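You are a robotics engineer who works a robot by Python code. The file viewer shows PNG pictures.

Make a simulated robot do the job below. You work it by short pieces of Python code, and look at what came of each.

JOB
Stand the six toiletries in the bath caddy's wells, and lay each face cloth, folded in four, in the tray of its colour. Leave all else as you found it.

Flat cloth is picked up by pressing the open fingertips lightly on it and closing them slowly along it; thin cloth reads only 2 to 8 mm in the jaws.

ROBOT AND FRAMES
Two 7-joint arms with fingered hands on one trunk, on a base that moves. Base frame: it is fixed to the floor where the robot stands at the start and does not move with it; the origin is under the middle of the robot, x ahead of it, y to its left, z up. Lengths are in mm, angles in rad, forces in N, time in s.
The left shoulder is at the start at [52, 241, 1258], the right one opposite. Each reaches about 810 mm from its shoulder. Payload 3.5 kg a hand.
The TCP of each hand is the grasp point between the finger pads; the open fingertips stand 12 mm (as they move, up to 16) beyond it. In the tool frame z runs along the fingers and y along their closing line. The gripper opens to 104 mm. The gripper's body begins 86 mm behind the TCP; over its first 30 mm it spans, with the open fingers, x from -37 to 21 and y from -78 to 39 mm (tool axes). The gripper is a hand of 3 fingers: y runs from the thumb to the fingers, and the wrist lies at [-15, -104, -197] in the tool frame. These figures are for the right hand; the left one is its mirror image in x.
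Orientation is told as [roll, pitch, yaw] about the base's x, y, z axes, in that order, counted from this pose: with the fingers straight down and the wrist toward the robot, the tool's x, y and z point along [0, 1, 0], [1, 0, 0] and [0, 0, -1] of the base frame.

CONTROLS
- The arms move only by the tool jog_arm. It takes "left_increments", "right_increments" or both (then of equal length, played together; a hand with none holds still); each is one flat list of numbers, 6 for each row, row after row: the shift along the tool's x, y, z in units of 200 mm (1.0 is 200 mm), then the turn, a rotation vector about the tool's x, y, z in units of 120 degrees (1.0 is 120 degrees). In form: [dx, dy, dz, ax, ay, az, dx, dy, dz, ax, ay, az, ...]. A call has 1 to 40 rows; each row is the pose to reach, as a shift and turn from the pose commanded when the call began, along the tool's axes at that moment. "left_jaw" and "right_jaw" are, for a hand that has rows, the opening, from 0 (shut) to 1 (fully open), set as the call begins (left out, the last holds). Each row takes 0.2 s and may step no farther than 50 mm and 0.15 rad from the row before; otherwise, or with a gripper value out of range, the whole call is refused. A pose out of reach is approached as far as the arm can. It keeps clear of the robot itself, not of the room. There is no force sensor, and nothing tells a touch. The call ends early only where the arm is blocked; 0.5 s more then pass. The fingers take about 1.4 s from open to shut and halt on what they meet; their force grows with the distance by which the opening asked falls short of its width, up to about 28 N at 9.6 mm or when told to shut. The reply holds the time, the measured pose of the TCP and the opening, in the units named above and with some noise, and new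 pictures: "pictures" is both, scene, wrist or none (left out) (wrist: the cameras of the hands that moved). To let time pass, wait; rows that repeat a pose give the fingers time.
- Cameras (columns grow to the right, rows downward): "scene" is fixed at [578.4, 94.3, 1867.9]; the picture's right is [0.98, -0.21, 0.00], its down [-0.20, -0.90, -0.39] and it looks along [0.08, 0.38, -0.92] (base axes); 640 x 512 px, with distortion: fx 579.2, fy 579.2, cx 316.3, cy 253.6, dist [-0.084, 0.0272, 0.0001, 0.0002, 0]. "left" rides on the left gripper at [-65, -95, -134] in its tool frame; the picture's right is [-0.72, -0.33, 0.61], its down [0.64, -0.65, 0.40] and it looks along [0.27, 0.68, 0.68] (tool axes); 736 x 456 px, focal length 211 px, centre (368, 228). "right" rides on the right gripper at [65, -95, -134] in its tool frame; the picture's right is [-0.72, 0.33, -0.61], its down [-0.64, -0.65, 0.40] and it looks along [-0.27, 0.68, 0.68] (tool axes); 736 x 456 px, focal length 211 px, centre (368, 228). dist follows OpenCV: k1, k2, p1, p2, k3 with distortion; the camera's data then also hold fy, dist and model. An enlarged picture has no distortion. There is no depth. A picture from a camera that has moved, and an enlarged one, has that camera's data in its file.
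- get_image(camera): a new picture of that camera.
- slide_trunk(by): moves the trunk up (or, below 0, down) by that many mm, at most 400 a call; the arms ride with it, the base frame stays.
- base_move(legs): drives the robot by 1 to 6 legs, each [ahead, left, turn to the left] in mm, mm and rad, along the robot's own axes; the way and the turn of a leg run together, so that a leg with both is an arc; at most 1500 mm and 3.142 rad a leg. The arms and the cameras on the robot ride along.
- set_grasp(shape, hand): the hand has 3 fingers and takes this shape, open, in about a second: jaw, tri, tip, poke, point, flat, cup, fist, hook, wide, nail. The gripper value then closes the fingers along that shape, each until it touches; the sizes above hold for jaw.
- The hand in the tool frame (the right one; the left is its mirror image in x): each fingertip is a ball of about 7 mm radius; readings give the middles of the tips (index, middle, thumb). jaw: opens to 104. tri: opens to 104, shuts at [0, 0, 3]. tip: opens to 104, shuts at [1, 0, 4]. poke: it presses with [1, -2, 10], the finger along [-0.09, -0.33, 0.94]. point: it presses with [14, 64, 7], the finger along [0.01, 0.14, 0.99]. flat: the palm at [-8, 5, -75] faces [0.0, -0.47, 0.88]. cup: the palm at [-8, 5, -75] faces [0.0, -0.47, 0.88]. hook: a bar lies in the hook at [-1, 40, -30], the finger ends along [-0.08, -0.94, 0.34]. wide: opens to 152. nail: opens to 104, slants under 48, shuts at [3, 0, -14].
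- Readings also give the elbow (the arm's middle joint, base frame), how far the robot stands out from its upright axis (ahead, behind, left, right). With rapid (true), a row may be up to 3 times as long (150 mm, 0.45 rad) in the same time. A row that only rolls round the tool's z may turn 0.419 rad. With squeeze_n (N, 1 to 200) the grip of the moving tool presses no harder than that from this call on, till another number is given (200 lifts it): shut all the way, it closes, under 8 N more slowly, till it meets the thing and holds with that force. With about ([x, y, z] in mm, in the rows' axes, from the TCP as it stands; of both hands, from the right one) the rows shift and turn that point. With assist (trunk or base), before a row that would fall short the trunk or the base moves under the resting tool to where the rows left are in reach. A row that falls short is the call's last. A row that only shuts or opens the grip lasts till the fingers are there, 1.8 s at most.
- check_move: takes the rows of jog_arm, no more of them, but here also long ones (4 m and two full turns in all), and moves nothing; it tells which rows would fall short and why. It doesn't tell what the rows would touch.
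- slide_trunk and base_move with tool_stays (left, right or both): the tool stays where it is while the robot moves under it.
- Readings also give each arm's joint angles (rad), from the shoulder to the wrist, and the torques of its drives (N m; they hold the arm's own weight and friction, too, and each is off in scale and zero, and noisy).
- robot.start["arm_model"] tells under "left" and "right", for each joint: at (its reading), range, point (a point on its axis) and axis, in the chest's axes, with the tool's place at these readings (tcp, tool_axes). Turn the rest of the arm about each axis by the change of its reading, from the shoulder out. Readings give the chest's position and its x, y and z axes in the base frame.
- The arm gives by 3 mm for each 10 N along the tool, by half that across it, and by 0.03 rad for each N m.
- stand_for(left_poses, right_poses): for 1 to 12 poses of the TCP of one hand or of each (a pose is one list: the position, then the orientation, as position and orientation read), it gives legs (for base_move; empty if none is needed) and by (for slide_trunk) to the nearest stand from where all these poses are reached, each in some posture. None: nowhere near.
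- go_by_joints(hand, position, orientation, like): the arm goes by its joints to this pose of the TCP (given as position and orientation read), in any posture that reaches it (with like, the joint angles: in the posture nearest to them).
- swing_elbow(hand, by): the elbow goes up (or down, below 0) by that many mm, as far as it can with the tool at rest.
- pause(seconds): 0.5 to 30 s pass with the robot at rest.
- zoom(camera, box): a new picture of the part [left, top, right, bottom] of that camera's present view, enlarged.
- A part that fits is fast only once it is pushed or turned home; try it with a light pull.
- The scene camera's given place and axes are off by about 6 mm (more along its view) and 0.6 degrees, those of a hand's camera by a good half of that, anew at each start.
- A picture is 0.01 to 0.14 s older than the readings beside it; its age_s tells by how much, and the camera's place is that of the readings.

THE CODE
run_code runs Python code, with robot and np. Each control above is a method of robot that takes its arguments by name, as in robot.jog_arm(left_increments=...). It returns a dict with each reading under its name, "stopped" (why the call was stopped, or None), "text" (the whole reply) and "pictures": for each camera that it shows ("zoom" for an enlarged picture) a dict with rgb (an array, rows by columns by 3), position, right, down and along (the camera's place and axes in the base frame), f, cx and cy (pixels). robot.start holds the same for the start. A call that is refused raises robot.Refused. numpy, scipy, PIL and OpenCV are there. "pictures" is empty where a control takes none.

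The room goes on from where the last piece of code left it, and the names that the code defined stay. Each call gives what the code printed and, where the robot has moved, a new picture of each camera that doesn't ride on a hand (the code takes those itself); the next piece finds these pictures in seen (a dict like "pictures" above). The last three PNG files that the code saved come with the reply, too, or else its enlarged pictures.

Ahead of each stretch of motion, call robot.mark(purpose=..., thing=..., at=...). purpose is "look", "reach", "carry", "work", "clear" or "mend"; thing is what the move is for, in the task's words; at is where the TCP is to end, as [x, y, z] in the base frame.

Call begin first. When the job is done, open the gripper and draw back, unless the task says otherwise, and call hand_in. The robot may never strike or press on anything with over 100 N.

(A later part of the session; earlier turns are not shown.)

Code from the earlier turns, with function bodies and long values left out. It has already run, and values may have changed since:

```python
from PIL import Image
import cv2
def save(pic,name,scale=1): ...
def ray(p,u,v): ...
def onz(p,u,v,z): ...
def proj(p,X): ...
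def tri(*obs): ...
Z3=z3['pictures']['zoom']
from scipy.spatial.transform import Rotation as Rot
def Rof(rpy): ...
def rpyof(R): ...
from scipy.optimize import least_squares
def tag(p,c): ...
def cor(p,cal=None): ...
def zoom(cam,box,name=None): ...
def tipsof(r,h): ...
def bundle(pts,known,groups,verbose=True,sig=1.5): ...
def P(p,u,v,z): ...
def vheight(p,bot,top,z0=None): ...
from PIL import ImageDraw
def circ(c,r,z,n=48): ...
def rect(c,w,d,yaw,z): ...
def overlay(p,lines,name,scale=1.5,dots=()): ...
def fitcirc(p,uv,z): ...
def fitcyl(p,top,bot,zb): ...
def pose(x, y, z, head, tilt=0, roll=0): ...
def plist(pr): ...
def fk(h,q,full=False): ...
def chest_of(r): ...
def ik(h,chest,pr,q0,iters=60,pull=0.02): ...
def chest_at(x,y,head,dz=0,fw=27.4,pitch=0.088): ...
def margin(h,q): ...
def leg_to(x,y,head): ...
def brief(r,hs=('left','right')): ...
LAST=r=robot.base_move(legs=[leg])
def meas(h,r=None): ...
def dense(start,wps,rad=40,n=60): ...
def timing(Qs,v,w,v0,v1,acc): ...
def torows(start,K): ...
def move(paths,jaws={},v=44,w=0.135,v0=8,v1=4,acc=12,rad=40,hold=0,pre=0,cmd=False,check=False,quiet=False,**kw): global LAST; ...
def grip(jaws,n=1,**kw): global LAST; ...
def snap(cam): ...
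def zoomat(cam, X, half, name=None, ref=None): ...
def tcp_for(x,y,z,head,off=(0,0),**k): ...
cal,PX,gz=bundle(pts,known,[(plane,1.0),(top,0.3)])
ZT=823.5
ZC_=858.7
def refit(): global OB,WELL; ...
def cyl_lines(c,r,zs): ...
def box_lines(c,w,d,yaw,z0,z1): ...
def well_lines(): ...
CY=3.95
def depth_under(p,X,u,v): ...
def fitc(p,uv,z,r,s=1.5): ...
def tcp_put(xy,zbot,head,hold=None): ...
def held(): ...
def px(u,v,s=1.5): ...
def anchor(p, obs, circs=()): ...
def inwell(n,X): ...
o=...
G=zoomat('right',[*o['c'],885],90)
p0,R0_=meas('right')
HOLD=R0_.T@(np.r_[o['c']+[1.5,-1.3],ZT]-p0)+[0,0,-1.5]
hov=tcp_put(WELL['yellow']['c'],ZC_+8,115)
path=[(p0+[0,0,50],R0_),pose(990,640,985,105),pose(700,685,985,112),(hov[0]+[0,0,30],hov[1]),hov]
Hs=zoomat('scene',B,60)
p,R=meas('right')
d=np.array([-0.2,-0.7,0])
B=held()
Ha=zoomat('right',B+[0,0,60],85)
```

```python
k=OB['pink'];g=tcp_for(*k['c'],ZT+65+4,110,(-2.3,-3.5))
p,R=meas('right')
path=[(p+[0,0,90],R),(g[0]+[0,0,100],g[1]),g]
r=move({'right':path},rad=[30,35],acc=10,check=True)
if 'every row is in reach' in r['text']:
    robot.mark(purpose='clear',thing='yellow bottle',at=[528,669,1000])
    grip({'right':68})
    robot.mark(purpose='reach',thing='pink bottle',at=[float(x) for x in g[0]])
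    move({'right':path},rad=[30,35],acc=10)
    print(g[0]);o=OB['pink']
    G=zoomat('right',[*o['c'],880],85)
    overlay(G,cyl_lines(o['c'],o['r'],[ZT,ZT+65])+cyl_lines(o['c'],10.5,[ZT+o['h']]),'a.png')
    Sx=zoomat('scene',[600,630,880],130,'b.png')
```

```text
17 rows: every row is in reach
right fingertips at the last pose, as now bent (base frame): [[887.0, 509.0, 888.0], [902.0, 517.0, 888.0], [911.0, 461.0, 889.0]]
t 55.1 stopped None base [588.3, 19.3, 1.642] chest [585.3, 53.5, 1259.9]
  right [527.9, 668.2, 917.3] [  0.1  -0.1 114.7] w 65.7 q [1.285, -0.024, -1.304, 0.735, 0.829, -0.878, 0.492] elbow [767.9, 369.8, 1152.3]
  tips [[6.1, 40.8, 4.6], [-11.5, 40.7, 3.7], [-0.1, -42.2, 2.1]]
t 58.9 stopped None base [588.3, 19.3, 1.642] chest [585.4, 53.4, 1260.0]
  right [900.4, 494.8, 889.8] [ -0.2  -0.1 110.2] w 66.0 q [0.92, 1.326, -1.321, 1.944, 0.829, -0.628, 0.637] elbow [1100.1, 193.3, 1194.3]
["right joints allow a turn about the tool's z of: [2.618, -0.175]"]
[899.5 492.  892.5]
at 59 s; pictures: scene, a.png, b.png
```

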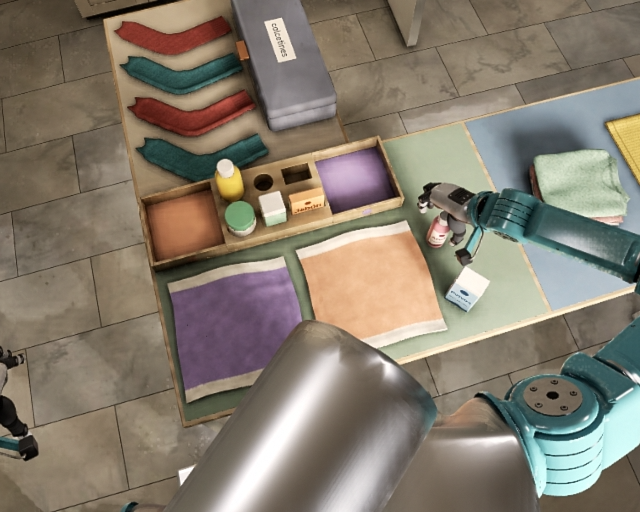

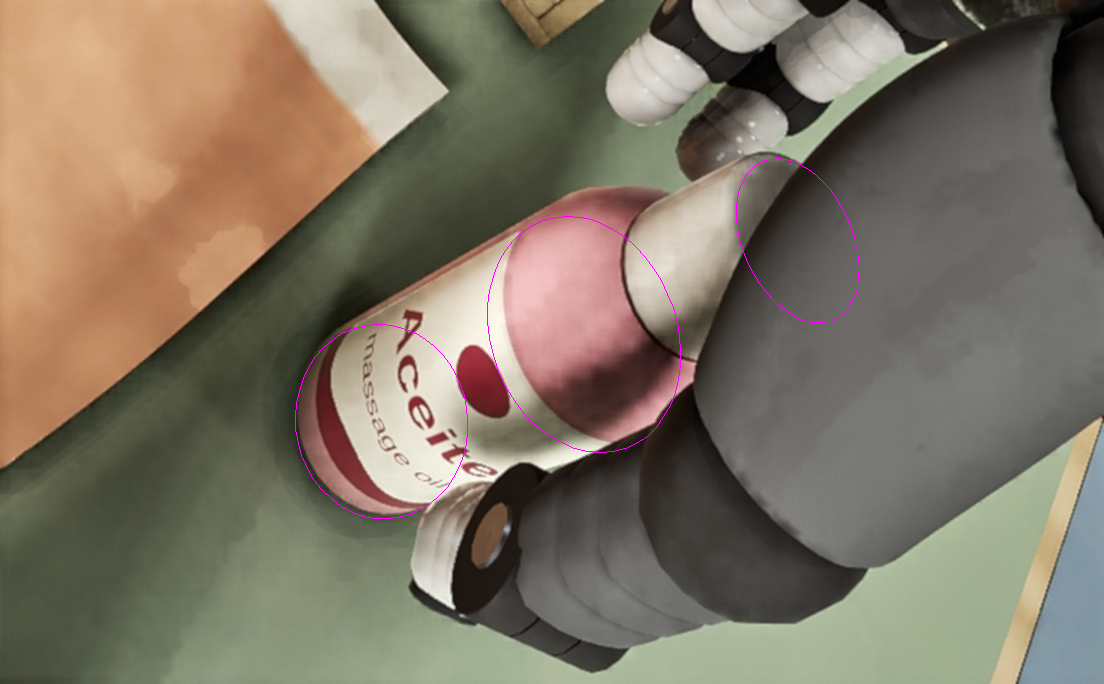

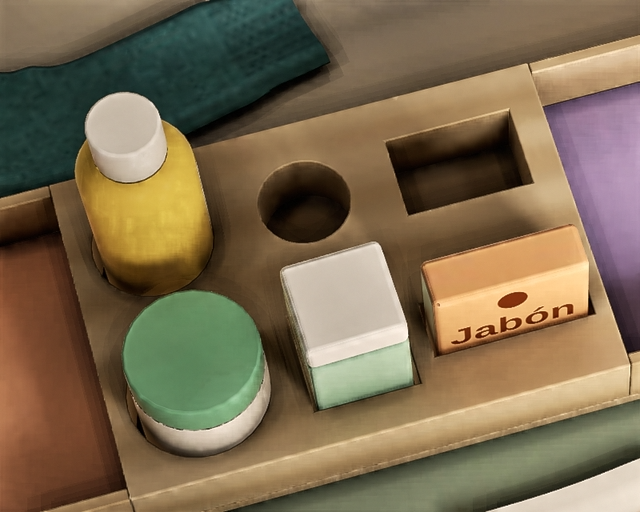

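```python
grip({'right':0},squeeze_n=12)
G=zoomat('right',[*o['c'],880],85)
overlay(G,cyl_lines(o['c'],o['r'],[ZT,ZT+65])+cyl_lines(o['c'],10.5,[ZT+o['h']]),'a.png')
p0,R0_=meas('right');HOLD=R0_.T@(np.r_[o['c'],ZT]-p0);print(HOLD)
hov=tcp_put(WELL['pink']['c'],ZC_+8,118)
path=[(p0+[0,0,70],R0_),pose(760,685,975,115),(hov[0]+[0,0,35],hov[1]),hov]
r=move({'right':path},rad=[35,80,25],check=True)
```

```text
t 60.9 stopped None base [588.3, 19.3, 1.642] chest [585.4, 53.4, 1260.0]
  right [900.6, 494.8, 890.1] [ -0.2  -0.1 110.2] w 30.5 q [0.92, 1.326, -1.319, 1.946, 0.827, -0.63, 0.637] elbow [1100.1, 193.3, 1194.3]
  tips [[7.4, 21.2, 3.9], [-10.5, 16.5, 5.1], [-0.4, -28.8, 1.8]]
[-0.  -5.9 66.6]
14 rows: every row is in reach
right fingertips at the last pose, as now bent (base frame): [[579.0, 690.0, 931.0], [596.0, 695.0, 931.0], [608.0, 649.0, 932.0]]
at 61 s; pictures: scene, a.png
```

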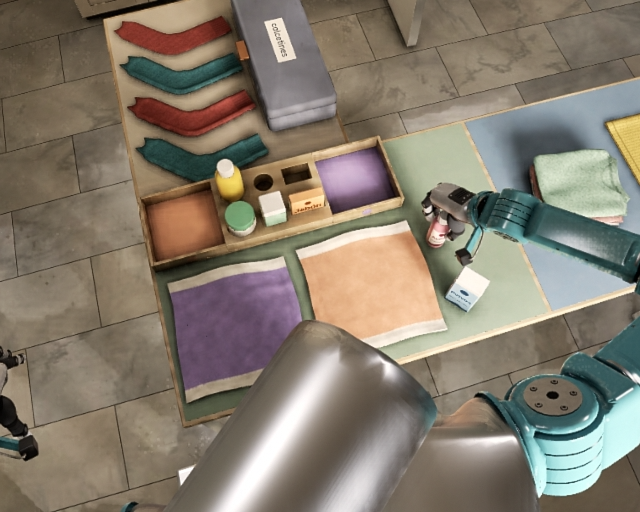

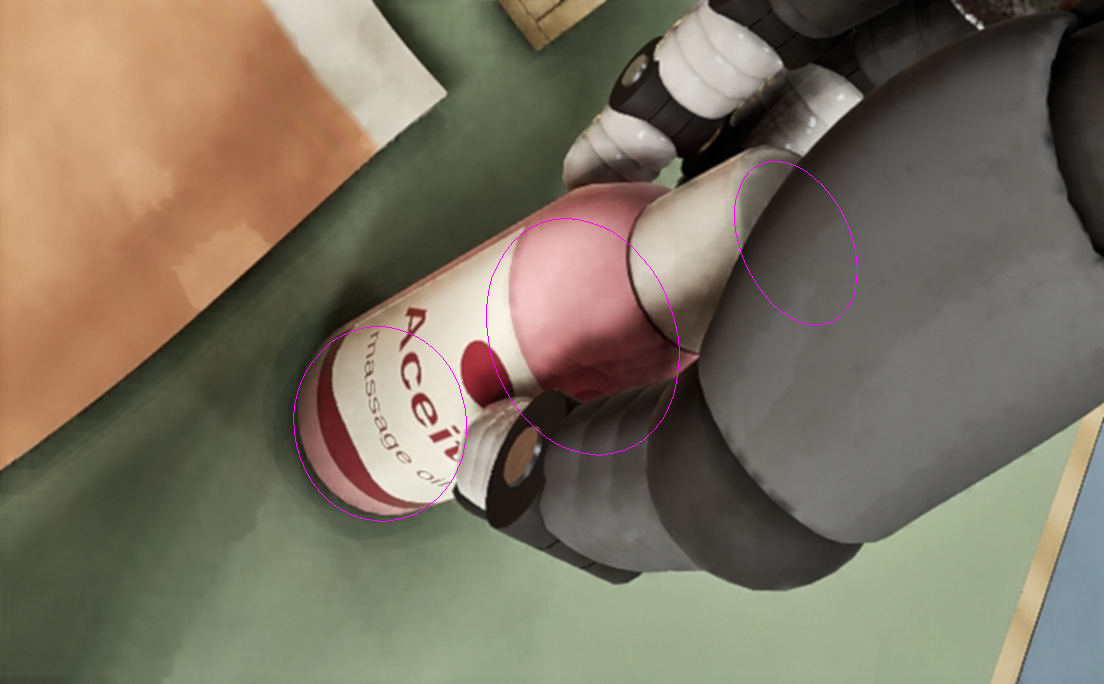

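```python
HOLD=np.array([-0.3,-4.5,67.3])
hov=tcp_put(WELL['pink']['c'],ZC_+8,118)
path=[(p0+[0,0,70],R0_),pose(760,685,975,115),(hov[0]+[0,0,35],hov[1]),hov]
robot.mark(purpose='carry',thing='pink bottle',at=[float(x) for x in tcp_put(WELL['pink']['c'],831,118)[0]])
move({'right':path},rad=[35,80,25])
print(LAST['right_fingertips'],hov[0])
B=held();print('bottom',B)
Ha=zoomat('right',B+[0,0,35],80)
overlay(Ha,well_lines()+cyl_lines(B,o['r'],[B[2]])+cyl_lines(B,10.5,[B[2]+o['h']]),'a.png')
Hs=zoomat('scene',B,60);overlay(Hs,well_lines()+cyl_lines(B,o['r'],[B[2],B[2]+65]),'b.png')
```

```text
t 64.1 stopped None base [588.2, 19.3, 1.642] chest [585.1, 54.3, 1259.9]
  right [594.0, 673.1, 936.3] [  0.1   0.2 117.8] w 28.0 q [1.295, 0.215, -1.302, 0.99, 0.93, -0.923, 0.412] elbow [840.0, 375.8, 1157.0]
["right joints allow a turn about the tool's z of: [1.047, -0.524]"]
[[5.6, 18.0, 4.0], [-10.6, 18.1, 2.8], [-0.5, -25.8, 3.2]] [595.  674.3 934. ]
bottom [596.4 669.  869. ]
at 64 s; pictures: scene, a.png, b.png
```

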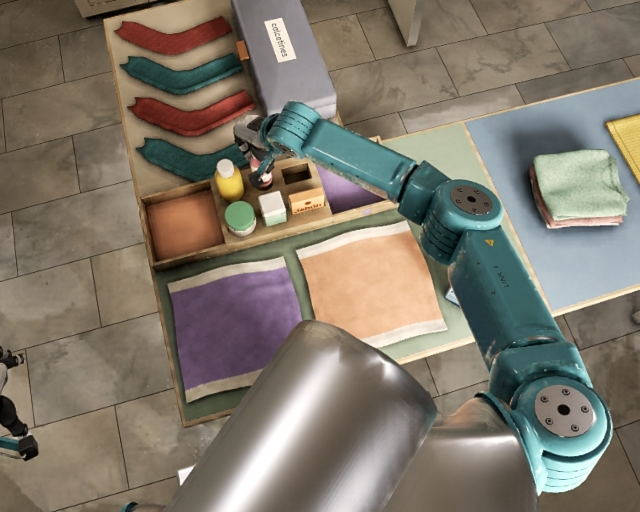

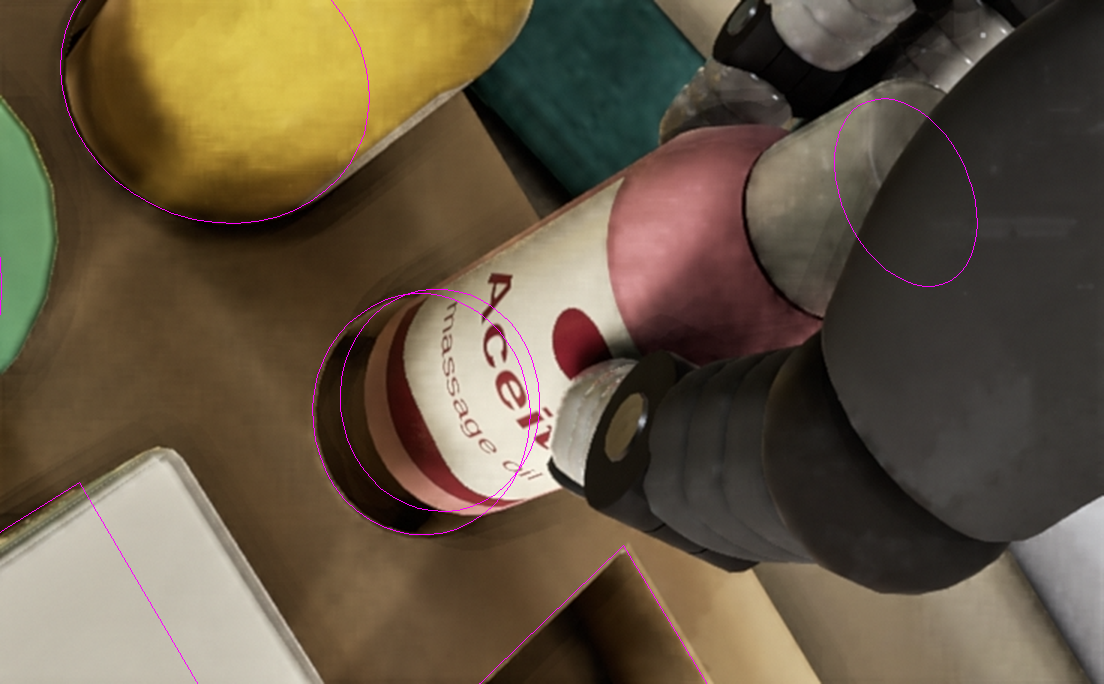

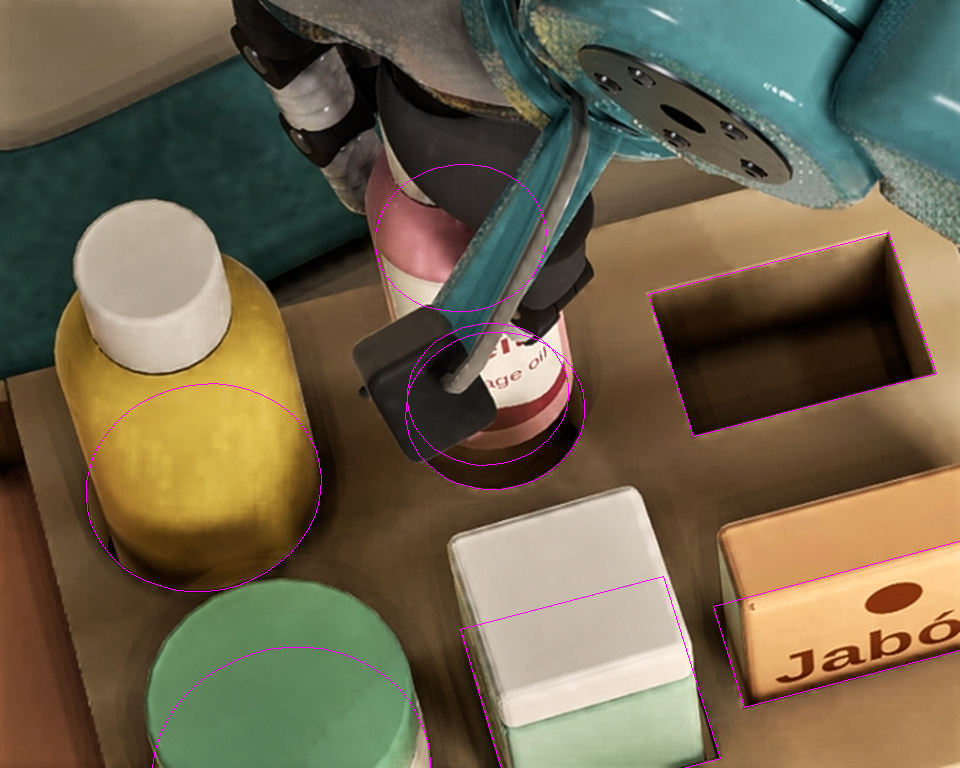

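```python
def cyl_res(p,uv,B,ax,h,r):
    out=[];q=cor(p);C=B+ax*h
    for u,v in uv:
        o_,d=ray(q,*px(u,v));X=o_+d*np.dot(C-o_,ax)/np.dot(d,ax);out.append(np.linalg.norm(X-C)-r)
    return out
gb=[(299,420),(306,372),(330,337),(305,460),(330,495),(365,512),(400,516)];gl=[(510,280),(514,250),(524,228),(518,335),(540,385)];gc=[(628,255),(635,222),(660,197),(637,295),(662,332),(697,355)]
up=np.array([0,0,1.])
s=least_squares(lambda x:cyl_res(G,gb,np.r_[x[:2],ZT],up,1,x[4])+cyl_res(G,gl,np.r_[x[:2],ZT],up,x[2],17.5)+cyl_res(G,gc,np.r_[x[:2],ZT],up,x[3],x[5]),[903,490,68,88,17.4,10.5]);print(s.x,np.abs(s.fun).max());hl,hc,rb,rc=s.x[2:]
Hq=anchor(Ha,[(PX['rc3'],(627,547))],[(WELL['pink']['c'],19.8,ZC_,[(315,415),(325,355),(360,310),(325,465),(360,512),(420,536)])])
hb=[(365,400),(372,350),(395,312),(372,445),(400,487),(440,509),(480,515)];hl_=[(608,245),(612,205),(625,178),(615,300),(632,345)];hc_=[(745,200),(752,165),(775,145),(752,245),(780,290),(820,318)];sb=[(470,444),(500,450),(535,440),(562,415),(574,385)]
def f(x):
    ax=np.r_[x[3:5],1];ax/=np.linalg.norm(ax)
    return np.r_[np.array(cyl_res(Hq,hb,x[:3],ax,1,rb)+cyl_res(Hq,hl_,x[:3],ax,hl,17.5)+cyl_res(Hq,hc_,x[:3],ax,hc,rc)+cyl_res(Hs,sb,x[:3],ax,1,rb))/0.3,(x[2]-868)/2]
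s=least_squares(f,[597,670,868,0,0]);print(s.x[:3],np.degrees(s.x[3:]),np.abs(s.fun).max(),WELL['pink']['c'])
```

```text
[901.8 490.5  70.6  90.2  18.   11.5] 0.7186363789803529
cam shift [  4.2  -2.1 -12.1] res 55.7
[598.9 656.7 894.4] [-0.3 -9.4] 13.182216015643917 [597.4 670.5]
at 64 s; pictures: none, as the robot has not moved
```

```python
print([(k,(proj(cor(Ha),PX[k])[0]*1.5).round()) for k in('rc0','rc3')])
Hq=anchor(Ha,[(PX['rc0'],(627,547))],[(WELL['pink']['c'],19.8,ZC_,[(315,415),(325,355),(360,310),(325,465),(360,512),(420,536)])])
s=least_squares(f,[597,670,868,0,0]);print(s.x[:3],np.degrees(s.x[3:]),np.abs(s.fun).max(),WELL['pink']['c'])
```

```text
[('rc0', array([623., 546.])), ('rc3', array([466., 695.]))]
cam shift [ 0.2  0.5 -1.6] res 1.0
[598.3 670.8 871.4] [-1.2 -0. ] 2.9769196357000878 [597.4 670.5]
at 64 s; pictures: none, as the robot has not moved
```

```python
p,R=meas('right');d=np.array([-0.7,-0.8,0])
move({'right':[(p+d+[0,0,-4],R),(p+d+[0,0,-39.3],R)]},v=9,v0=3,v1=3,acc=4,rad=2)
B=held();print(B,LAST['right_fingertips'])
Ha=zoomat('right',B+[0,0,50],80)
overlay(Ha,well_lines()+cyl_lines(B,10.5,[B[2]+o['h']]),'a.png')
```

```text
t 65.8 stopped None base [588.3, 19.3, 1.642] chest [585.2, 54.3, 1259.9]
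  right [594.3, 673.5, 896.0] [  0.    0.2 117.9] w 28.0 q [1.236, 0.171, -1.306, 0.881, 0.913, -0.833, 0.368] elbow [827.8, 371.4, 1139.2]
["right joints allow a turn about the tool's z of: [1.047, -0.349]"]
[596.8 669.5 828.7] [[5.6, 18.0, 4.0], [-10.6, 18.1, 2.8], [-0.5, -25.8, 3.2]]
at 66 s; pictures: scene, a.png
```

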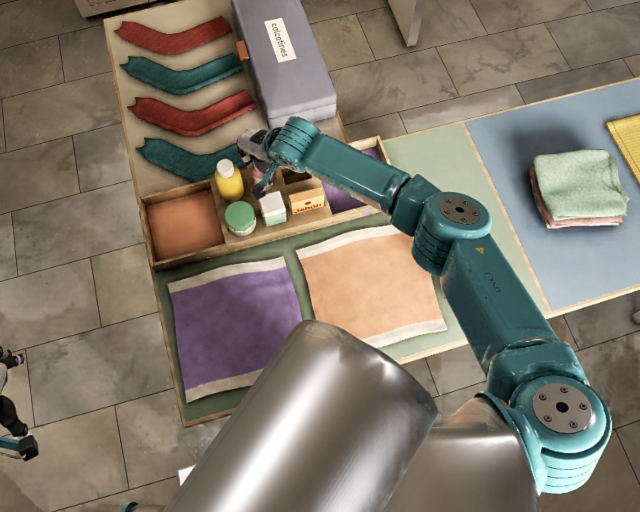

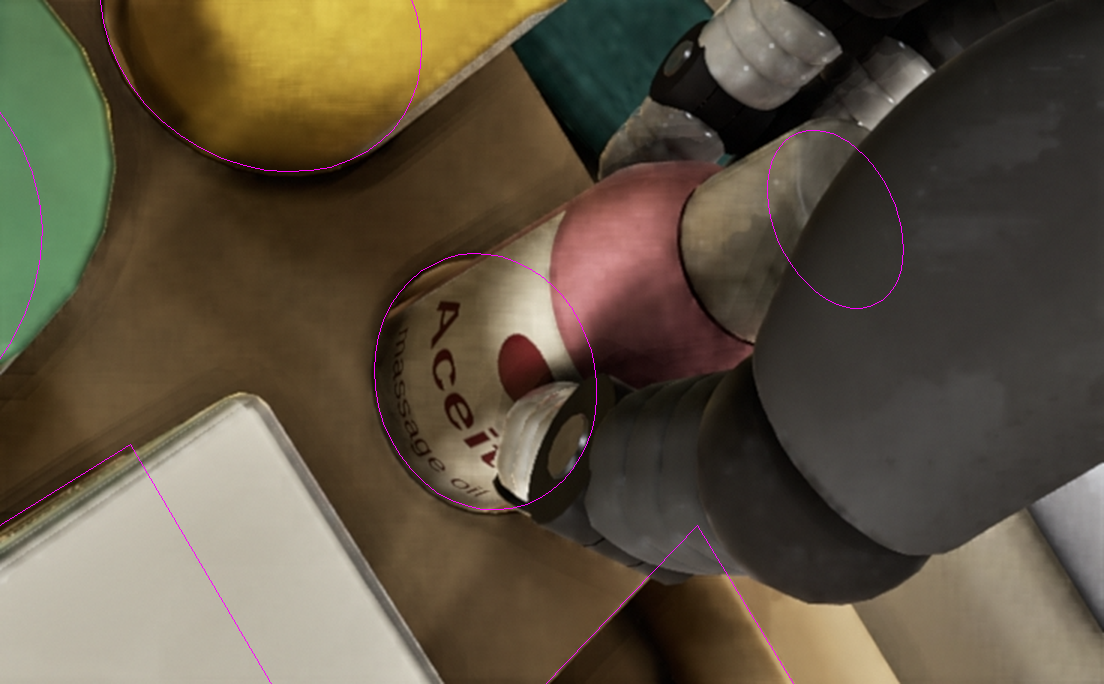

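```python
k=OB['pol'];g=tcp_for(*k['c'],910,42.4,(-1.5,-2.5))
p,R=meas('right')
path=[(p+[0,0,90],R),pose(880,480,985,60),(g[0]+[0,0,55],g[1]),g]
r=move({'right':path},rad=[30,80,15],acc=10,check=True)
for z in (910,940,960): print(ik('right',chest_of(LAST),(g[0]*[1,1,0]+[0,0,z],g[1]),LAST['right_joint angles']))
```

```text
17 rows: right hand would fall short: row 14, 15 (row 14: joint 4 at its end (1 is at the shoulder); short by 25.0 mm and 0.052 rad; another posture of the arm reaches the last pose; with assist the robot looks for a place from which the rows are in reach)
right fingertips at the last pose, as now bent (base frame): [[924.0, 383.0, 904.0], [935.0, 370.0, 905.0], [895.0, 349.0, 905.0]]
(array([ 0.6,  1.3, -1.2,  2.5,  0.4, -1.7,  2.1]), np.float64(2.9616274098611597e-13), array([1099.3,  179.5, 1168.1]))
(array([ 0.7,  1.3, -1.2,  2.5,  0.5, -1.8,  2.1]), np.float64(23.044123419692816), array([1103.4,  182.1, 1185.1]))
(array([ 0.8,  1.4, -1.2,  2.5,  0.5, -1.8,  2.1]), np.float64(43.30527903148243), array([1105.9,  182.9, 1196.3]))
at 66 s; pictures: scene
```

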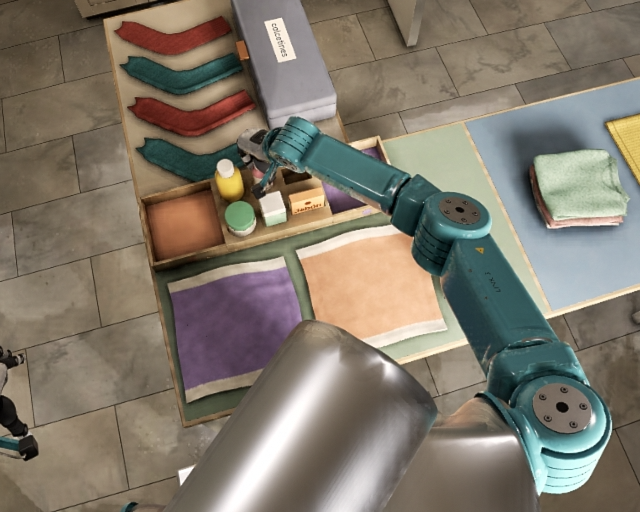

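```python
g=tcp_for(*k['c'],907,42.4,(-2,-2.5));ex=g[1][:,0]
path=[(p+[0,0,90],R),(g[0]+ex*130+[0,0,75],pose(0,0,0,52)[1]),(g[0]+ex*45+[0,0,42],g[1]),g]
r=move({'right':path},rad=[30,80,20],acc=10,check=True)
np.set_printoptions(precision=2)
for w in path[1:]: print(w[0],ik('right',chest_of(LAST),w,LAST['right_joint angles']))
np.set_printoptions(precision=1)
```

```text
17 rows: every row is in reach
right fingertips at the last pose, as now bent (base frame): [[923.0, 383.0, 901.0], [935.0, 371.0, 902.0], [895.0, 349.0, 902.0]]
[826.46 463.37 982.  ] (array([ 1.3 ,  0.97, -1.47,  2.28,  0.7 , -1.83,  1.97]), np.float64(1.1179277706456532e-13), array([1041.88,  291.61, 1192.08]))
[883.77 400.6  949.  ] (array([ 0.96,  1.16, -1.3 ,  2.44,  0.55, -1.88,  2.08]), np.float64(1.7737045235249928e-13), array([1080.14,  227.38, 1170.59]))
[914.12 367.37 907.  ] (array([ 0.61,  1.28, -1.17,  2.46,  0.36, -1.74,  2.08]), np.float64(1.364892590497183e-13), array([1098.59,  179.49, 1165.97]))
at 66 s; pictures: scene
```

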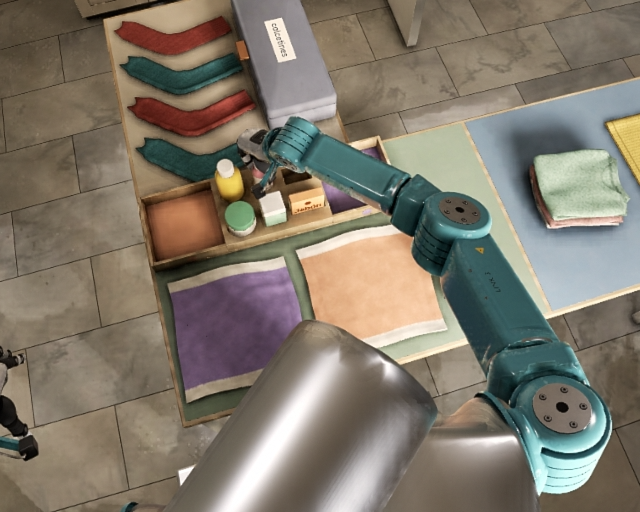

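```python
robot.mark(purpose='clear',thing='pink bottle',at=[594,673,985])
grip({'right':56})
robot.mark(purpose='reach',thing='baby-powder tin',at=[float(x) for x in g[0]])
move({'right':path},jaws={'right':66},rad=[30,80,20],acc=10)
print(g[0]);o=OB['pol']
G=zoomat('right',[*o['c'],875],85)
overlay(G,box_lines(o['c'],50.5,32.5,-47.6,ZT,ZT+102),'a.png')
Sx=zoomat('scene',[600,630,880],130,'b.png')
```

```text
t 67.2 stopped None base [588.3, 19.3, 1.642] chest [585.2, 54.2, 1259.9]
  right [594.4, 673.5, 896.4] [  0.    0.2 117.7] w 55.6 q [1.236, 0.173, -1.306, 0.883, 0.913, -0.833, 0.368] elbow [827.8, 371.4, 1139.2]
  tips [[5.8, 35.7, 4.1], [-11.0, 34.1, 3.5], [-0.2, -35.9, 2.8]]
t 71.0 stopped None base [588.3, 19.3, 1.642] chest [585.5, 53.5, 1258.9]
  right [916.5, 366.8, 905.0] [ 0.3 -0.1 42.9] w 66.1 q [0.754, 1.3, -1.333, 2.461, 0.365, -1.698, 2.126] elbow [1101.0, 186.9, 1177.1]
["right joints allow a turn about the tool's z of: [0.873, -1.222]"]
[914.1 367.4 907. ]
at 71 s; pictures: scene, a.png, b.png
```

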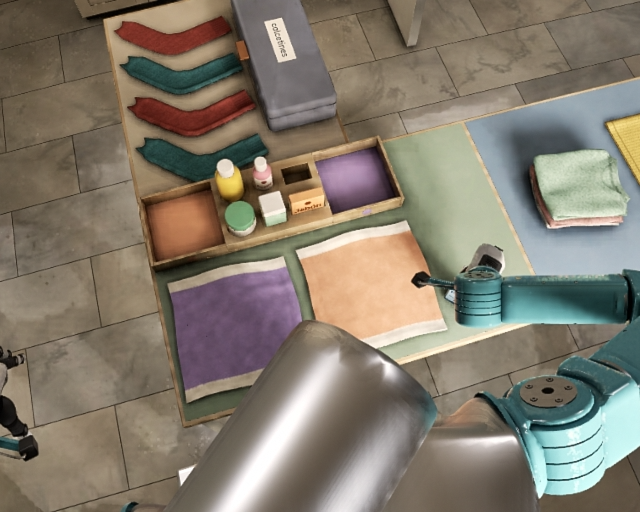

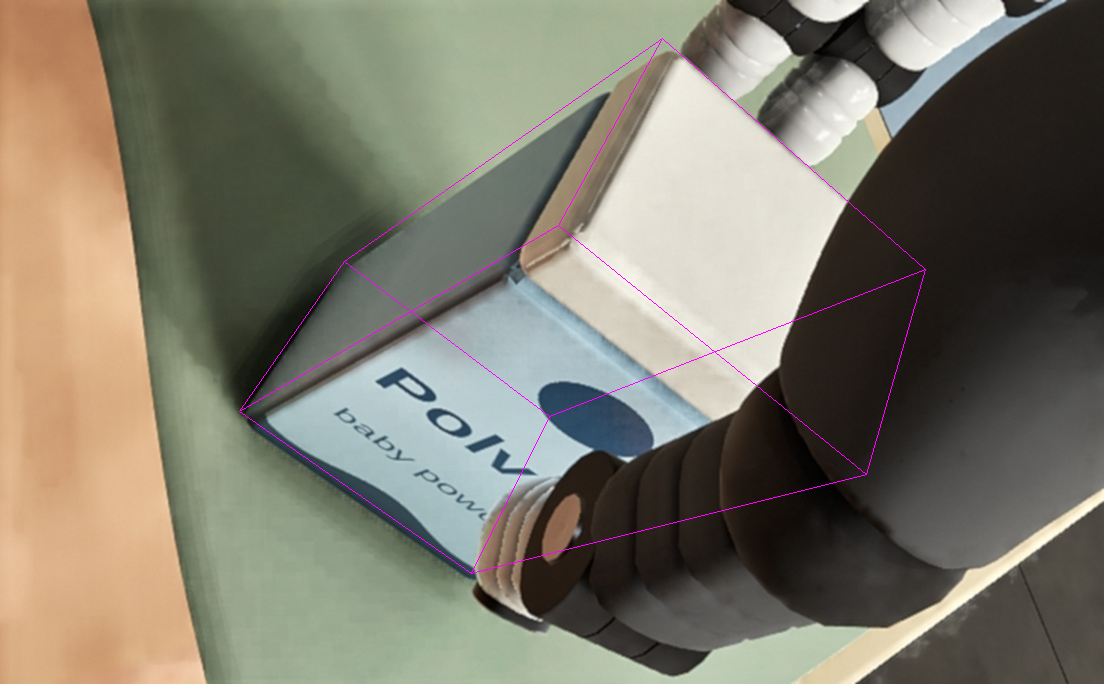

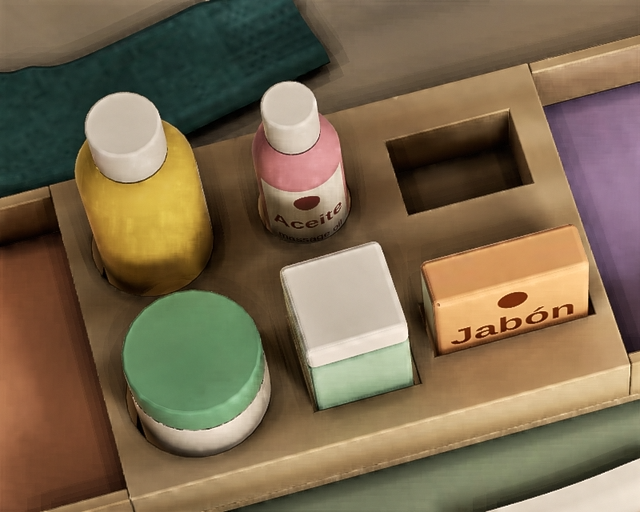

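```python
grip({'right':0},squeeze_n=13)
c=np.array([914.2,363.2])
G=zoomat('right',[*o['c'],875],85)
overlay(G,box_lines(c,50.5,32.5,-47.4,ZT,ZT+102),'a.png')
p0,R0_=meas('right');HOLD=R0_.T@(np.r_[c,ZT]-p0);print(HOLD)
hd=42.9+CY+47.4
hov=tcp_put(WELL['pol']['c'],ZC_+8,hd)
path=[(p0+[-4,22,25],R0_),pose(850,520,985,62),pose(770,680,985,88),(hov[0]+[0,0,35],hov[1]),hov]
r=move({'right':path},rad=[15,80,70,25],check=True)
```

```text
t 72.9 stopped None base [588.3, 19.3, 1.642] chest [585.5, 53.6, 1258.9]
  right [916.6, 367.1, 904.8] [ 0.2 -0.1 42.9] w 28.5 q [0.754, 1.299, -1.333, 2.459, 0.365, -1.7, 2.124] elbow [1101.0, 186.9, 1177.1]
  tips [[6.8, 18.0, 3.7], [-10.9, 19.7, 3.4], [0.2, -25.3, 2.6]]
[-1.5 -4.5 81.3]
14 rows: every row is in reach
right fingertips at the last pose, as now bent (base frame): [[656.0, 700.0, 944.0], [673.0, 701.0, 944.0], [665.0, 655.0, 945.0]]
at 73 s; pictures: scene, a.png
```

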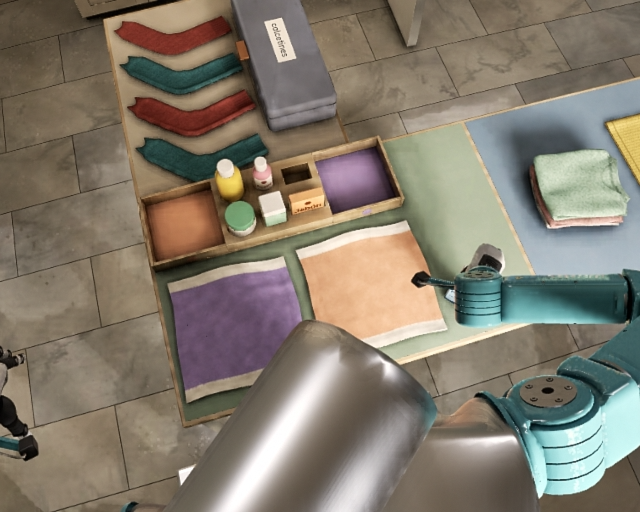

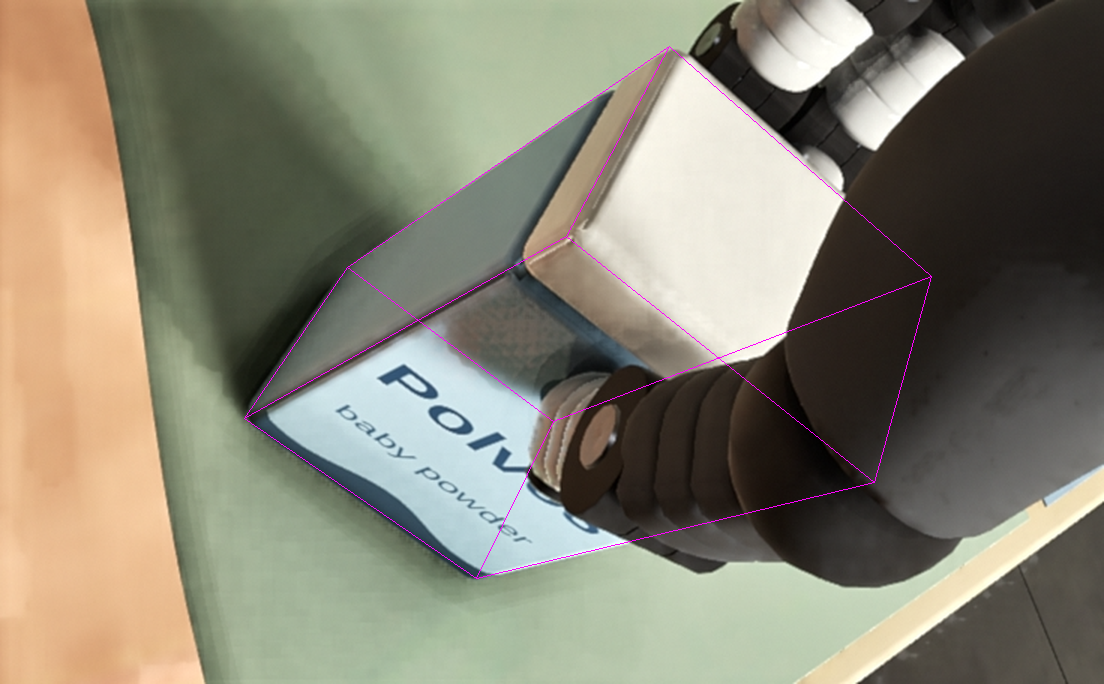

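```python
robot.mark(purpose='carry',thing='baby-powder tin',at=[float(x) for x in tcp_put(WELL['pol']['c'],831,hd)[0]])
move({'right':path},rad=[15,80,70,25])
print(LAST['right_fingertips'],hov[0])
B=held();print('bottom',B)
Ha=zoomat('right',B+[0,0,30],85)
overlay(Ha,well_lines()+box_lines(B,50.5,32.5,CY,B[2],B[2]+102),'a.png')
Hs=zoomat('scene',B,60);overlay(Hs,well_lines()+box_lines(B,50.5,32.5,CY,B[2],B[2]+102),'b.png')
```

```text
t 76.2 stopped None base [588.2, 19.3, 1.642] chest [585.4, 53.7, 1259.1]
  right [662.4, 681.9, 947.2] [ 0.2 -0.1 94. ] w 26.1 q [1.286, 0.337, -1.285, 1.154, 0.703, -1.115, 0.888] elbow [876.6, 371.5, 1159.6]
["right joints allow a turn about the tool's z of: [1.047, -1.047]"]
[[6.8, 18.0, 3.7], [-10.9, 19.7, 3.4], [0.3, -25.3, 3.3]] [663.4 679.5 948. ]
bottom [663.9 677.6 865.9]
at 76 s; pictures: scene, a.png, b.png
```

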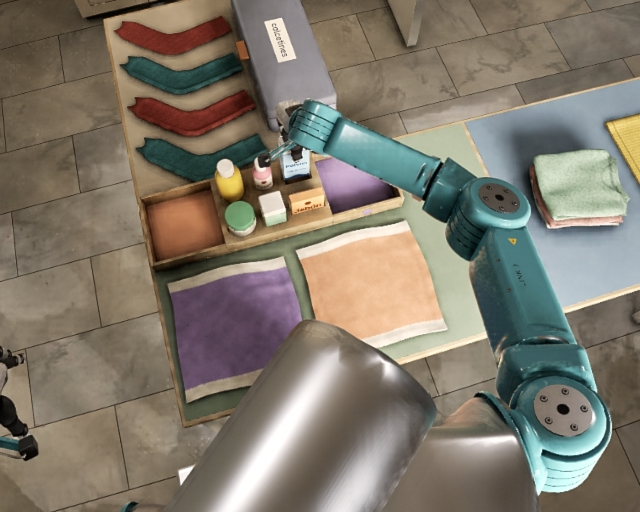

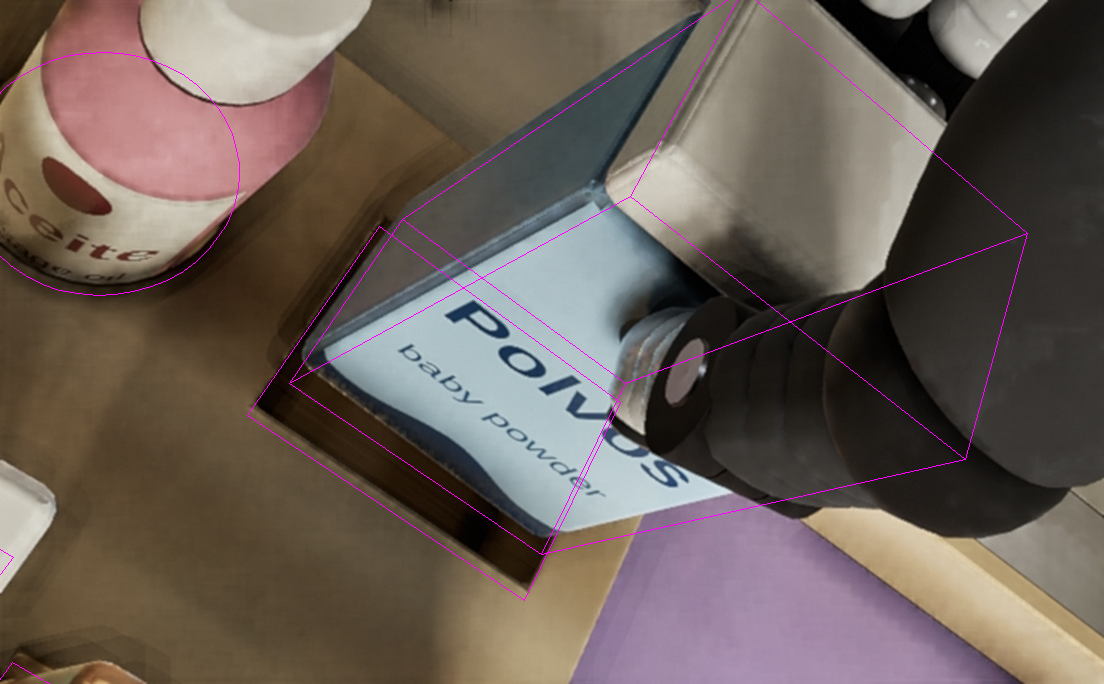

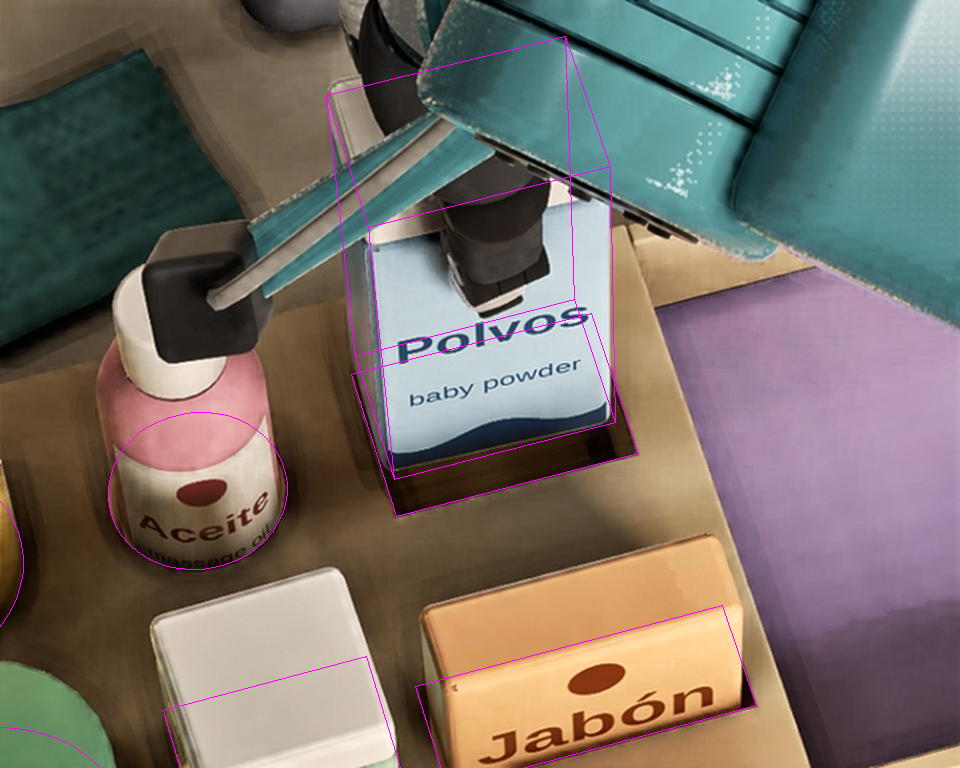

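```python
Rg=Rot.from_euler('z',-47.4,degrees=True).as_matrix();Og=np.r_[c,ZT]
def onface(uv,y=-16.25):
    o_,d=ray(cor(G),*px(*uv));o_=Rg.T@(o_-Og);d=Rg.T@d;return o_+d*(y-o_[1])/d[1]
M=[np.array([-25.25,-16.25,0]),np.array([25.25,-16.25,0]),onface((268,412)),onface((513,272)),onface((378,381)),onface((530,542))]
print(np.array(M))
uvh=[(298,358),(547,539),(325,350),(595,202),(444,316),(604,497)]
Hq=anchor(Ha,[(PX['rc3'],(252,406)),(PX['rc2'],(529,591)),(PX['rc0'],(385,217))])
def f(x):
    R_=Rot.from_euler('z',CY+x[5],degrees=True).as_matrix()@Rot.from_euler('xy',x[3:5],degrees=True).as_matrix()
    r=[(proj(cor(Hq),x[:3]+R_@m)[0]-px(*uv))/1.5 for m,uv in zip(M,uvh)]
    r+=[(proj(cor(Hs),x[:3]+R_@m)[0]-px(*uv))/1.5 for m,uv in zip(M[:2],[(390,471),(611,421)])]
    return np.r_[np.ravel(r),(x[2]-867)/2.5]
s=least_squares(f,np.r_[B,0,0,0]);print(s.x,s.fun,inwell('pol',s.x[:3]),np.sqrt(np.diag(np.linalg.inv(s.jac.T@s.jac))))
```

```text
[[-25.2 -16.2   0. ]
 [ 25.2 -16.2   0. ]
 [-24.1 -16.2   8.4]
 [-24.6 -16.2  89. ]
 [-19.8 -16.2  42.3]
 [ 19.8 -16.2  26.7]]
cam shift [ 0.6 -0.9 -2. ] res 0.5
[663.2 679.  866.1  -0.2   0.6  -1.4] [ 0.7 -0.  -0.8 -0.5  0.2  0.5 -0.3 -0.6  0.6  1.1  0.1  0.4 -1.1  0.2 -0.3 -0.4 -0.4] [-1.7  4.1] [0.3 0.4 1.  0.3 0.2 0.4]
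at 76 s; pictures: none, as the robot has not moved
```

```python
p,R=meas('right');d=np.array([2.0,-3.9,0]);R2_=Rot.from_euler('z',1.3,degrees=True).as_matrix()@R
move({'right':[(p+d+[0,0,-1.5],R2_),(p+d+[0,0,-35.6],R2_)]},v=8,v0=2.5,v1=3,acc=2,rad=1)
B=held();print(B,LAST['right_fingertips'])
Ha=zoomat('right',B+[0,0,55],85)
overlay(Ha,well_lines()+box_lines(B,50.5,32.5,CY,B[2]+28,B[2]+102),'a.png')
```

```text
t 77.8 stopped None base [588.3, 19.3, 1.642] chest [585.4, 53.7, 1259.0]
  right [664.3, 678.7, 912.1] [ 0.2 -0.1 95.3] w 26.7 q [1.225, 0.328, -1.295, 1.115, 0.667, -1.038, 0.88] elbow [875.4, 366.3, 1140.4]
["right joints allow a turn about the tool's z of: [0.873, -1.047]"]
[665.9 674.4 830.8] [[6.8, 18.0, 3.7], [-10.9, 19.7, 3.4], [-0.9, -25.8, 3.5]]
at 78 s; pictures: scene, a.png
```

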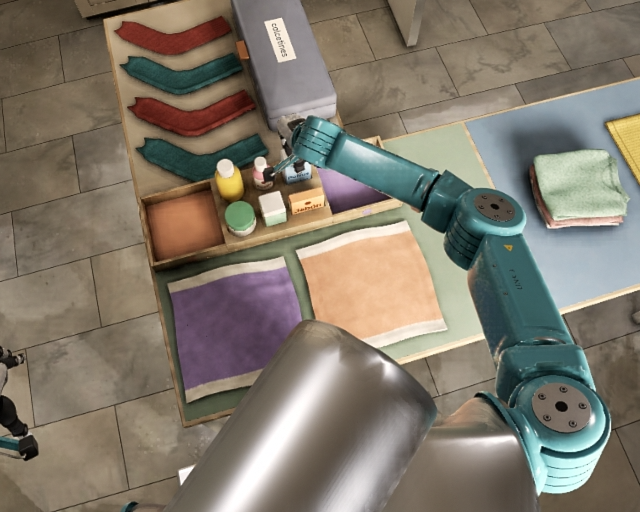

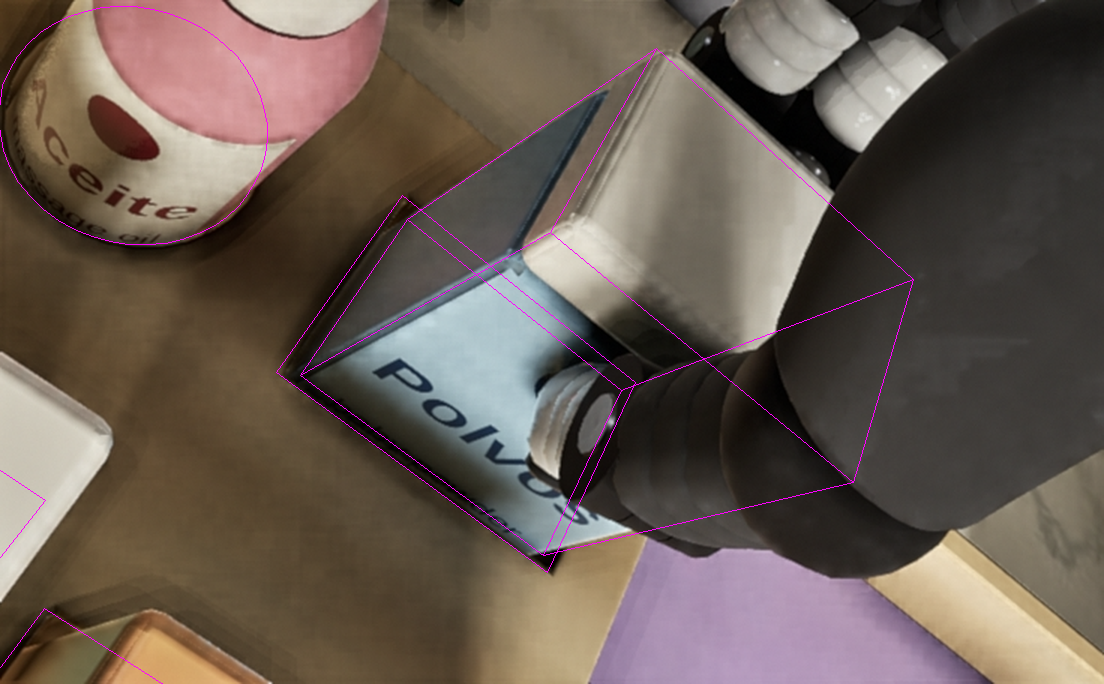

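```python
ZCL=829.
def outline(p,seed,z=ZCL,thr=None):
    rgb=p['rgb'].astype(float);g=rgb[...,1]-(rgb[...,0]+rgb[...,2])/2
    return g
def topview(p,x0,x1,y0,y1,z=ZCL,s=2,name=None,grid=50,marks=()):
    xs=np.arange(x0,x1,1/s);ys=np.arange(y1,y0,-1/s);X,Y=np.meshgrid(xs,ys)
    q=cor(p);W=np.stack([X.ravel(),Y.ravel(),np.full(X.size,z)],1);uv=proj(q,W).astype(np.float32)
    uv[((W-q['position'])@q['along'])<1]=-10
    im=cv2.remap(p['rgb'],uv[:,0].reshape(X.shape),uv[:,1].reshape(X.shape),cv2.INTER_CUBIC)
    if name:
        I=Image.fromarray(im);d=ImageDraw.Draw(I,'RGBA')
        for x in range(int(np.ceil(x0/grid))*grid,int(x1),grid): d.line([((x-x0)*s,0),((x-x0)*s,I.height)],fill=(0,0,255,70));d.text(((x-x0)*s+2,2),str(x),fill=(255,255,0,255))
        for y in range(int(np.ceil(y0/grid))*grid,int(y1),grid): d.line([(0,(y1-y)*s),(I.width,(y1-y)*s)],fill=(0,0,255,70));d.text((2,(y1-y)*s+2),str(y),fill=(255,255,0,255))
        for m in marks: u,v=(m[0]-x0)*s,(y1-m[1])*s;d.ellipse([u-4,v-4,u+4,v+4],outline=(255,0,0,255))
        I.save(name)
    return im
topview(Z3,340,910,240,600,name='a.png')
np.set_printoptions(precision=2)
ql=LAST['left_joint angles'];qr=LAST['right_joint angles']
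for sx,sy in ((588,19),(615,-35),(615,-60)):
    ch=chest_at(sx,sy,94);print('stand',sx,sy)
    for nm,h,ps in (('Pl','left',[pose(403,397,837,91,2),pose(401,490,962,91,8),pose(404,350,862,91,20)]),('Pr','right',[pose(586,403,837,91,2),pose(584,490,962,91,8),pose(587,355,862,91,20),pose(495,395,840,181),pose(600,420,1000,150),pose(780,700,960,94,10),pose(786,610,870,94,20)]),
        ('Ol','left',[pose(660,411,837,94,2),pose(654,500,962,94,8),pose(664,360,862,94,20),pose(752,405,840,4),pose(600,420,1000,40),pose(427,675,960,94,10),pose(432,585,870,94,20)]),('Or','right',[pose(843,424,837,94,2),pose(837,513,962,94,8),pose(847,373,862,94,20)])):
        out=[]
        for p in ps:
            q,e,el=ik(h,ch,p,[0.9,0.9,-1.2,1.9,0.6,-1.2,1.] if h=='right' else [0.9,0.9,1.2,1.9,-0.6,-1.2,-1.],iters=40);m=margin(h,q);out.append('e%d m%.2f(j%d)'%(e,m.min(),m.argmin()+1))
        print('  ',nm,out)
np.set_printoptions(precision=1)
```

```text
stand 588 19
   Pl ['e0 m0.33(j2)', 'e0 m0.35(j2)', 'e407 m0.02(j2)']
   Pr ['e0 m0.38(j6)', 'e0 m0.30(j6)', 'e0 m0.40(j6)', 'e0 m0.68(j2)', 'e0 m0.37(j4)', 'e0 m1.00(j2)', 'e0 m0.85(j4)']
   Ol ['e0 m0.12(j2)', 'e0 m0.11(j2)', 'e0 m0.09(j2)', 'e0 m0.07(j2)', 'e0 m0.15(j2)', 'e0 m0.27(j2)', 'e0 m0.30(j2)']
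   Or ['e0 m0.36(j4)', 'e0 m0.35(j4)', 'e0 m0.18(j4)']
stand 615 -35
   Pl ['e0 m0.34(j2)', 'e0 m0.35(j2)', 'e0 m0.17(j2)']
   Pr ['e0 m0.49(j6)', 'e0 m0.44(j6)', 'e0 m0.42(j6)', 'e0 m0.52(j2)', 'e0 m0.63(j4)', 'e0 m0.76(j2)', 'e0 m0.99(j2)']
   Ol ['e0 m0.15(j2)', 'e0 m0.15(j2)', 'e0 m0.15(j2)', 'e0 m0.05(j2)', 'e0 m0.23(j2)', 'e0 m0.24(j2)', 'e0 m0.28(j2)']
   Or ['e0 m0.53(j4)', 'e0 m0.56(j4)', 'e0 m0.28(j4)']
stand 615 -60
   Pl ['e0 m0.34(j2)', 'e0 m0.35(j2)', 'e0 m0.23(j2)']
   Pr ['e0 m0.55(j6)', 'e0 m0.50(j6)', 'e0 m0.46(j6)', 'e0 m0.47(j2)', 'e0 m0.74(j4)', 'e0 m0.48(j4)', 'e0 m0.93(j2)']
   Ol ['e0 m0.14(j2)', 'e0 m0.14(j2)', 'e0 m0.15(j2)', 'e9 m0.02(j2)', 'e0 m0.24(j2)', 'e0 m0.22(j2)', 'e0 m0.27(j2)']
   Or ['e0 m0.61(j4)', 'e0 m0.67(j4)', 'e0 m0.34(j4)']
at 78 s; pictures: a.png
```

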